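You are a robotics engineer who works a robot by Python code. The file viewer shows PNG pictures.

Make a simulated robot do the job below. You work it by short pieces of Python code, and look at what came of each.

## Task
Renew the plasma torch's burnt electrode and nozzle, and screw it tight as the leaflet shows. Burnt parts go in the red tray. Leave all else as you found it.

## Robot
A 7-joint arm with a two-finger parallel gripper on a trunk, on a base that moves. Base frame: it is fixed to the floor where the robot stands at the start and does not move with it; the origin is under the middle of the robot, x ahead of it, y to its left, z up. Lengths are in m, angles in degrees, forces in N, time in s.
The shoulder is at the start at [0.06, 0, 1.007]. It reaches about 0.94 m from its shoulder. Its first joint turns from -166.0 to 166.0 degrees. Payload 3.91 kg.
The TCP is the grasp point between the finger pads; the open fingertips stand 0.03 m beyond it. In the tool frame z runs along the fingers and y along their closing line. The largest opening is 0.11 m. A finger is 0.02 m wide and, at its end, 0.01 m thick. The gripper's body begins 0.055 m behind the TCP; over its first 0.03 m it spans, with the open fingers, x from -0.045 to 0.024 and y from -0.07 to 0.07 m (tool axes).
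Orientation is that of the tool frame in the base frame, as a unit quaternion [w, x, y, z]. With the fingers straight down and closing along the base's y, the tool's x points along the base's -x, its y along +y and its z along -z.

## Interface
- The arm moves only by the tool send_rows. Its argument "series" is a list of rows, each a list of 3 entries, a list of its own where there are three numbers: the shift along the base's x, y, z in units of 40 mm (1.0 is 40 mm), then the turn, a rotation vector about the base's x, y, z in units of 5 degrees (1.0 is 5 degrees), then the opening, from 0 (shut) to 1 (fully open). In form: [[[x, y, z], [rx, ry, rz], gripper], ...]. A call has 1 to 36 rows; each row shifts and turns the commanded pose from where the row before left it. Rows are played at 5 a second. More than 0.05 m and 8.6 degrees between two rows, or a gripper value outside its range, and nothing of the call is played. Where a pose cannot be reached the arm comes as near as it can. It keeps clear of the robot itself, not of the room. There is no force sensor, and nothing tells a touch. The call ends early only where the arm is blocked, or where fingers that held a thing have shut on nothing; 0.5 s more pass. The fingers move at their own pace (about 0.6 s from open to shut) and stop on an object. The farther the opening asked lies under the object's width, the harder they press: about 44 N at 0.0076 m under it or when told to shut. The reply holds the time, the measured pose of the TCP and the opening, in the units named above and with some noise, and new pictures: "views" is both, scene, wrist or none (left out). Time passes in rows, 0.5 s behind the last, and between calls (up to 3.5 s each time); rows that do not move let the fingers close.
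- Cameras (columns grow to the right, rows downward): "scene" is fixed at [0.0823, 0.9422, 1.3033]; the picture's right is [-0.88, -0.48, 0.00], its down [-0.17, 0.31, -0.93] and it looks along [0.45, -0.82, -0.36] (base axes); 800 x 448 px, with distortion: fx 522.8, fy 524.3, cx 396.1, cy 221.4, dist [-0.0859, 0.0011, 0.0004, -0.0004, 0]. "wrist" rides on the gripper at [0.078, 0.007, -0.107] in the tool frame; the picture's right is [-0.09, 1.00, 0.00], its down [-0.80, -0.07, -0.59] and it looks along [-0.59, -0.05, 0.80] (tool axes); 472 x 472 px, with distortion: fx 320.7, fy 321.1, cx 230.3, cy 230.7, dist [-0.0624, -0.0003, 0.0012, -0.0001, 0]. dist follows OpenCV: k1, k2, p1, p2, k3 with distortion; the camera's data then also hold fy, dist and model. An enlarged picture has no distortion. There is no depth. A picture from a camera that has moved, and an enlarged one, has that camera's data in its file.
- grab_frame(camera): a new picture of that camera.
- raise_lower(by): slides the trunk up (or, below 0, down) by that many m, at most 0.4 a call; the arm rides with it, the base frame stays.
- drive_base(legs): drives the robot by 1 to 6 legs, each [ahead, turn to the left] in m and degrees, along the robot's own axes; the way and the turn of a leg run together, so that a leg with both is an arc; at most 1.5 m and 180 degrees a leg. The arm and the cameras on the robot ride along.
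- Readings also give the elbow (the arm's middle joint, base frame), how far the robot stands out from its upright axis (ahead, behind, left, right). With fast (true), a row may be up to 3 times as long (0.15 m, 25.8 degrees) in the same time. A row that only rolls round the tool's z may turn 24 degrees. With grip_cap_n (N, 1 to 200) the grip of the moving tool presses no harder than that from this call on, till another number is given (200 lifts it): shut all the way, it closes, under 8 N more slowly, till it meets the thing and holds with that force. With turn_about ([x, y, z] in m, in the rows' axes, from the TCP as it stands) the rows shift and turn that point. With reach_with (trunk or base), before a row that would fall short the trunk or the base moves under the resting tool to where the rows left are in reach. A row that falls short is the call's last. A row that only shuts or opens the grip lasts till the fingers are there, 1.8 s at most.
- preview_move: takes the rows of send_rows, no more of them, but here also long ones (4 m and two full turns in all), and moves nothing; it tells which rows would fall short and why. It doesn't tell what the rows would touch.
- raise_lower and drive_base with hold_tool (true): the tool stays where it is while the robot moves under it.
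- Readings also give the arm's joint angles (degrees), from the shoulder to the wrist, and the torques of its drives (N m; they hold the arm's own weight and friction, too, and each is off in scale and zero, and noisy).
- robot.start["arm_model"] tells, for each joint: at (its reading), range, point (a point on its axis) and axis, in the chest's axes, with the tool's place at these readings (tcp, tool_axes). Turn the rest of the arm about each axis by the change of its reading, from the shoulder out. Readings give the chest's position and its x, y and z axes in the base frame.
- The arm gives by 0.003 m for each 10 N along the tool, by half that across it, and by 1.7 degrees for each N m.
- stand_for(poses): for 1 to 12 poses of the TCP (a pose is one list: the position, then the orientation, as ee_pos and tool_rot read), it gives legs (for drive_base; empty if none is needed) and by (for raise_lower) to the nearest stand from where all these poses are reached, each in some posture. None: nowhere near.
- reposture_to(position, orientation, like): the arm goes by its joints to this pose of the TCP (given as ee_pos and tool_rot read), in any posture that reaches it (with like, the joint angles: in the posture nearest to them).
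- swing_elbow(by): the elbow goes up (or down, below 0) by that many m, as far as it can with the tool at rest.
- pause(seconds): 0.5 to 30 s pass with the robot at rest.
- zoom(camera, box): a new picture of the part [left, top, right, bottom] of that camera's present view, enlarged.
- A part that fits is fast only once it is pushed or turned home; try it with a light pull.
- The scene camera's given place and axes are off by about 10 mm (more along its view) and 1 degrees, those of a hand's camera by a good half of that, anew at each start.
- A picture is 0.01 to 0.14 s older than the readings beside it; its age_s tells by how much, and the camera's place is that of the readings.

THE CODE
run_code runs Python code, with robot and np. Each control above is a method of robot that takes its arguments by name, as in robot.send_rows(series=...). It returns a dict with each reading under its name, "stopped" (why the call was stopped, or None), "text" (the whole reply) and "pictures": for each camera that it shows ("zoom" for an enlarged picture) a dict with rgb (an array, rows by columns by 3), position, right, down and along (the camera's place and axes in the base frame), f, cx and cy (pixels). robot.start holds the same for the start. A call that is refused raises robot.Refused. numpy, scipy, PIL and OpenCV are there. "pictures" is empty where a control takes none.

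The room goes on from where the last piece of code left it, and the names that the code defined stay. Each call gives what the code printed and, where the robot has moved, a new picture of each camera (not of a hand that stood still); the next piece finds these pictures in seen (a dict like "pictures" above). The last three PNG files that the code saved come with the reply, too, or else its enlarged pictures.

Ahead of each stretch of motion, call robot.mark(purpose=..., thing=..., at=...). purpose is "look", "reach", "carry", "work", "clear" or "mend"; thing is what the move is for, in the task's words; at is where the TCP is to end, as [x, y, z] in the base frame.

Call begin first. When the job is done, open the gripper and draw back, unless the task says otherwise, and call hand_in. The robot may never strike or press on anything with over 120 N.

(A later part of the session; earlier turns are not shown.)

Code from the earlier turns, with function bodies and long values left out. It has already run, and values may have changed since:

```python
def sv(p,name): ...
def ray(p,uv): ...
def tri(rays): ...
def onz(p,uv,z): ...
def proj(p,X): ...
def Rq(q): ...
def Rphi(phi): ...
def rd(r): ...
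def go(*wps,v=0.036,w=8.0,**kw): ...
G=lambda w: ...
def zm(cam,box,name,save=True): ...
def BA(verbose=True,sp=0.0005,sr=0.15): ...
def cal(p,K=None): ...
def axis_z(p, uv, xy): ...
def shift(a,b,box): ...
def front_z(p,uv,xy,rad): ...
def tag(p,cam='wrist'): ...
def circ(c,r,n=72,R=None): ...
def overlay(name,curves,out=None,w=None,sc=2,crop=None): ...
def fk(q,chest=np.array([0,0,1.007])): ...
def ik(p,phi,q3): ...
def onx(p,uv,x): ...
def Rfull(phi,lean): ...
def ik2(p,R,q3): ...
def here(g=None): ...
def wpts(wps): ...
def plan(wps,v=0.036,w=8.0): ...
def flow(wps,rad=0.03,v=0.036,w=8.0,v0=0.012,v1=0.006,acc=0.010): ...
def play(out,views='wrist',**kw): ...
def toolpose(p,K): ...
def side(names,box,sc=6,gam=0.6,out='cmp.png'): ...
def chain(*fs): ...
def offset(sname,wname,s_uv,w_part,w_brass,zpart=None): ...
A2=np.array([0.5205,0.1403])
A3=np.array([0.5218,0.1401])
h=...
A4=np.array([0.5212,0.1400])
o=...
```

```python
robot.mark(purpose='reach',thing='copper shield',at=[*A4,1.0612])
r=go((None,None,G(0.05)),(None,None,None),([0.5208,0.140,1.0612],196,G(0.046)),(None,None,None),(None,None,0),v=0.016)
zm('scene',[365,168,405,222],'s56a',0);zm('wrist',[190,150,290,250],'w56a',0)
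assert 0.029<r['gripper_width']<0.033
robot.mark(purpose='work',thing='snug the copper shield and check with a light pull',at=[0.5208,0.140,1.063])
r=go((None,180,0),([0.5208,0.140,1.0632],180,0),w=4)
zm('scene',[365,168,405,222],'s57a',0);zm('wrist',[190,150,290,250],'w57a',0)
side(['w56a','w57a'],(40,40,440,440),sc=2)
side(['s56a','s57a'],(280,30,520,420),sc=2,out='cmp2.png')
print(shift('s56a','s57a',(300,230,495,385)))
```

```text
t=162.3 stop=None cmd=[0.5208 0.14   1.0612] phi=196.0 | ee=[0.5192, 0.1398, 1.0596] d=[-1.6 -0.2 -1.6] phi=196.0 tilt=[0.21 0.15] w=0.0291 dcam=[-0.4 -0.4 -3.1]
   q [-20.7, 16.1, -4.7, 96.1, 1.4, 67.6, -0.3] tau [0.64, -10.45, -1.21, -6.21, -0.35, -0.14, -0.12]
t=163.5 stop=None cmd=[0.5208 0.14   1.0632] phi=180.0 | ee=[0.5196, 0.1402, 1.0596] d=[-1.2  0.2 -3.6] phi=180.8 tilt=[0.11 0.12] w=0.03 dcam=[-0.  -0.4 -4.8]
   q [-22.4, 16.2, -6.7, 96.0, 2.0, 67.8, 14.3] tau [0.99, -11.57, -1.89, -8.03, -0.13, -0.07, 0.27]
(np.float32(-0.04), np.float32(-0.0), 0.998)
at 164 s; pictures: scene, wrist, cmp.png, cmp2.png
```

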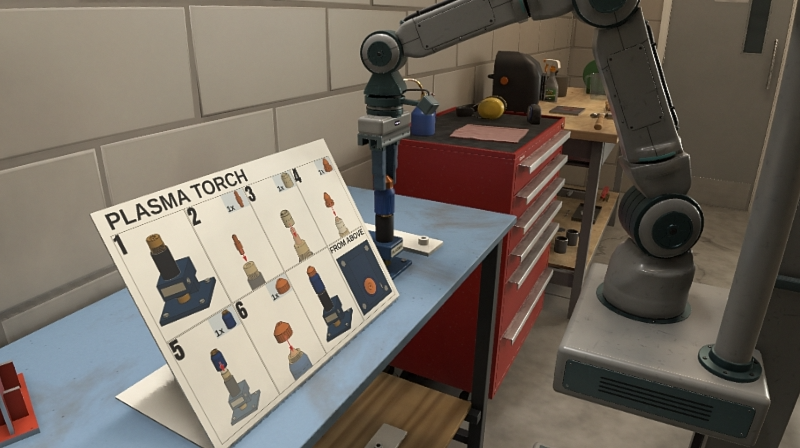

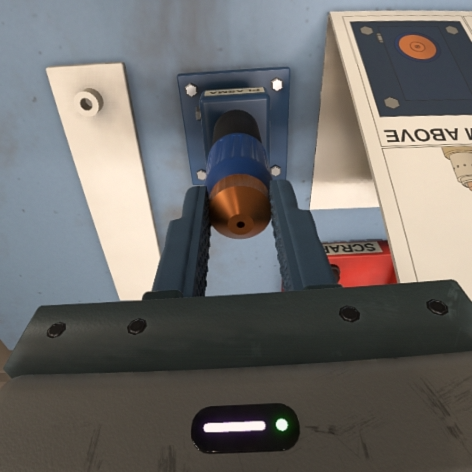

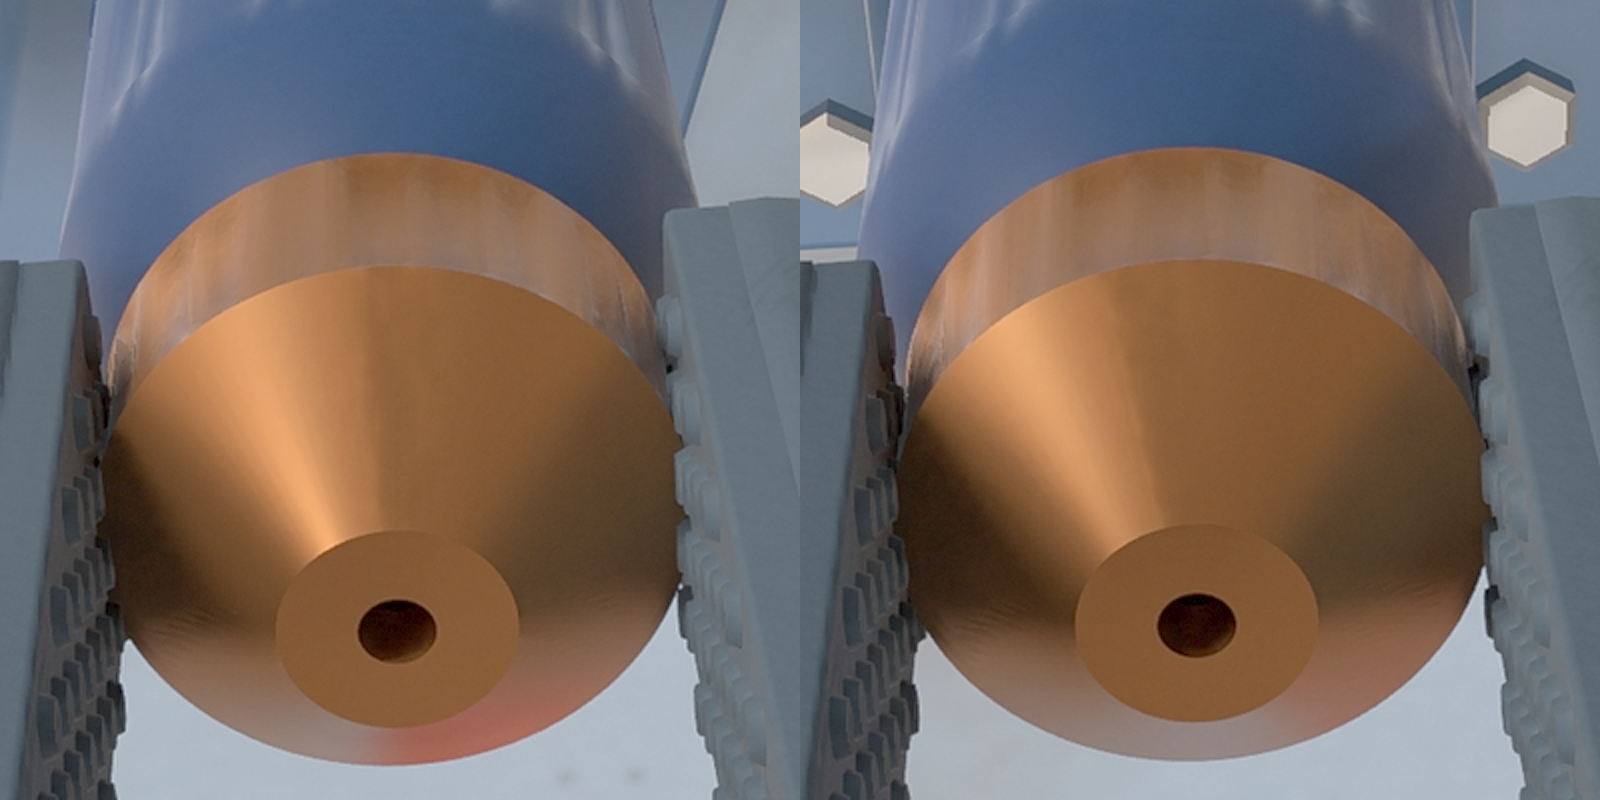

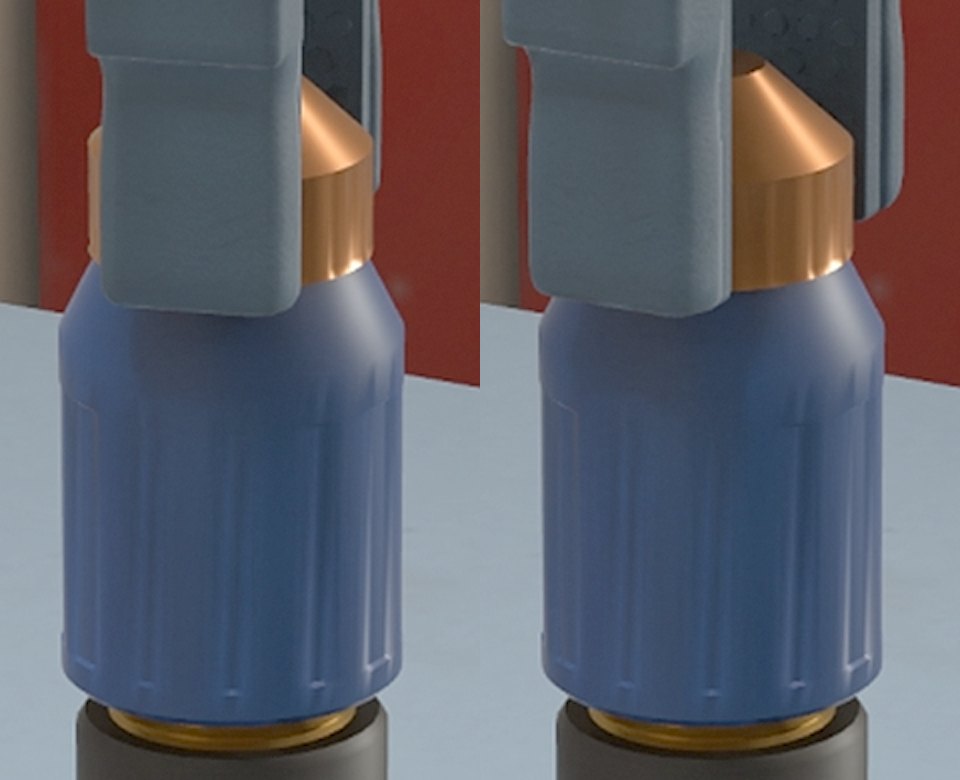

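```python
robot.mark(purpose='clear',thing='plasma torch',at=[0.51,0.14,1.20])
o=chain(lambda:plan([([0.5208,0.140,1.0622],180,G(0.05)),(None,None,None)]),lambda:flow([([0.5208,0.14,1.10],182,G(0.065)),([0.51,0.14,1.20],198,1.0)]))
r=play(o)
zm('wrist',[180,190,320,300],'w58a')
zm('scene',[365,168,405,222],'s58a',0)
side(['s2b','s58a'],(280,30,520,420),sc=2,out='cmp2.png')
print(shift('s2b','s58a',(300,45,495,395)))
zm('scene',[80,130,460,448],'s58b')
```

```text
t=166.0 stop=None cmd=[0.51 0.14 1.2 ] phi=198.0 | ee=[0.5081, 0.1395, 1.1983] d=[-1.9 -0.5 -1.7] phi=197.9 tilt=[0.11 0.02] w=0.1096 dcam=[ 0.8  0.2 -3.4]
   q [-20.5, 12.7, -4.2, 78.0, 0.9, 89.2, -1.5] tau [-0.3, -9.36, -0.22, -6.42, 0.02, -0.04, -0.1]
(np.float32(-0.14), np.float32(-0.16), 0.843)
at 166 s; pictures: scene, wrist, w58a.png, cmp2.png, s58b.png
```

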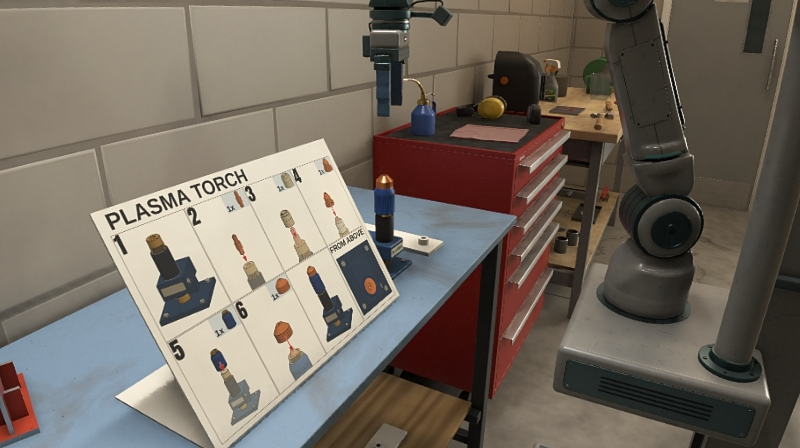

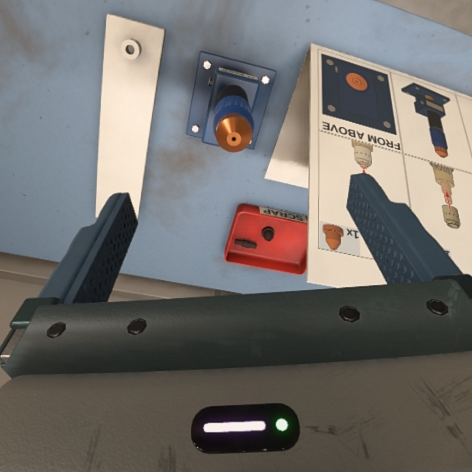

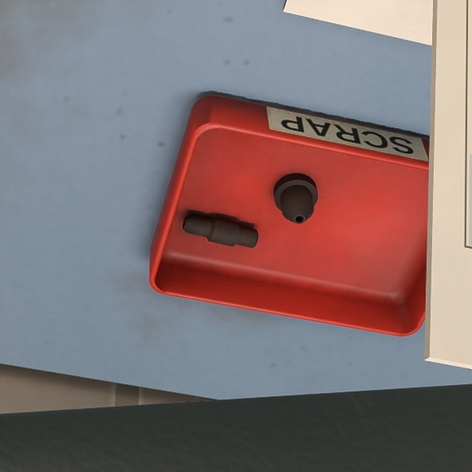

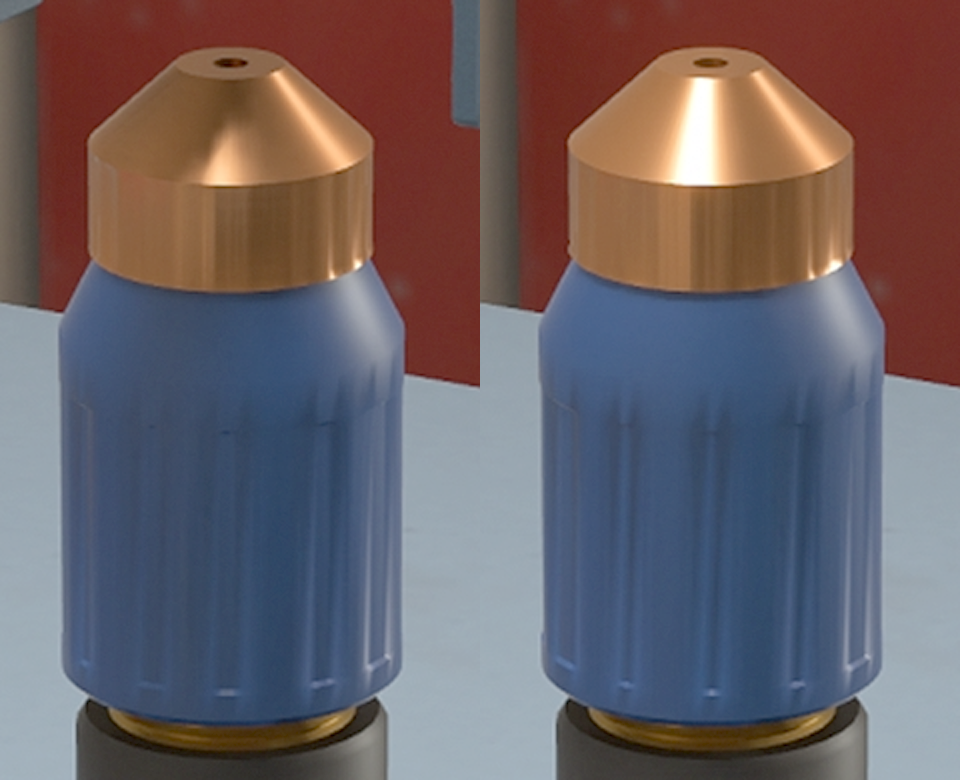

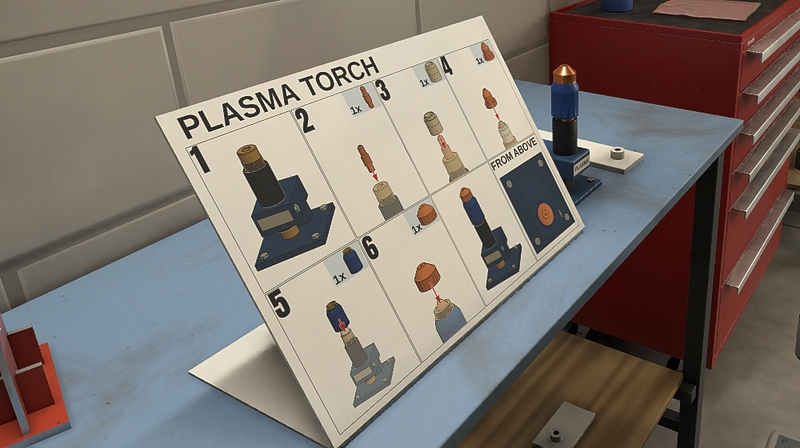

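Request:
hand_in()

```text
Handed in.
```

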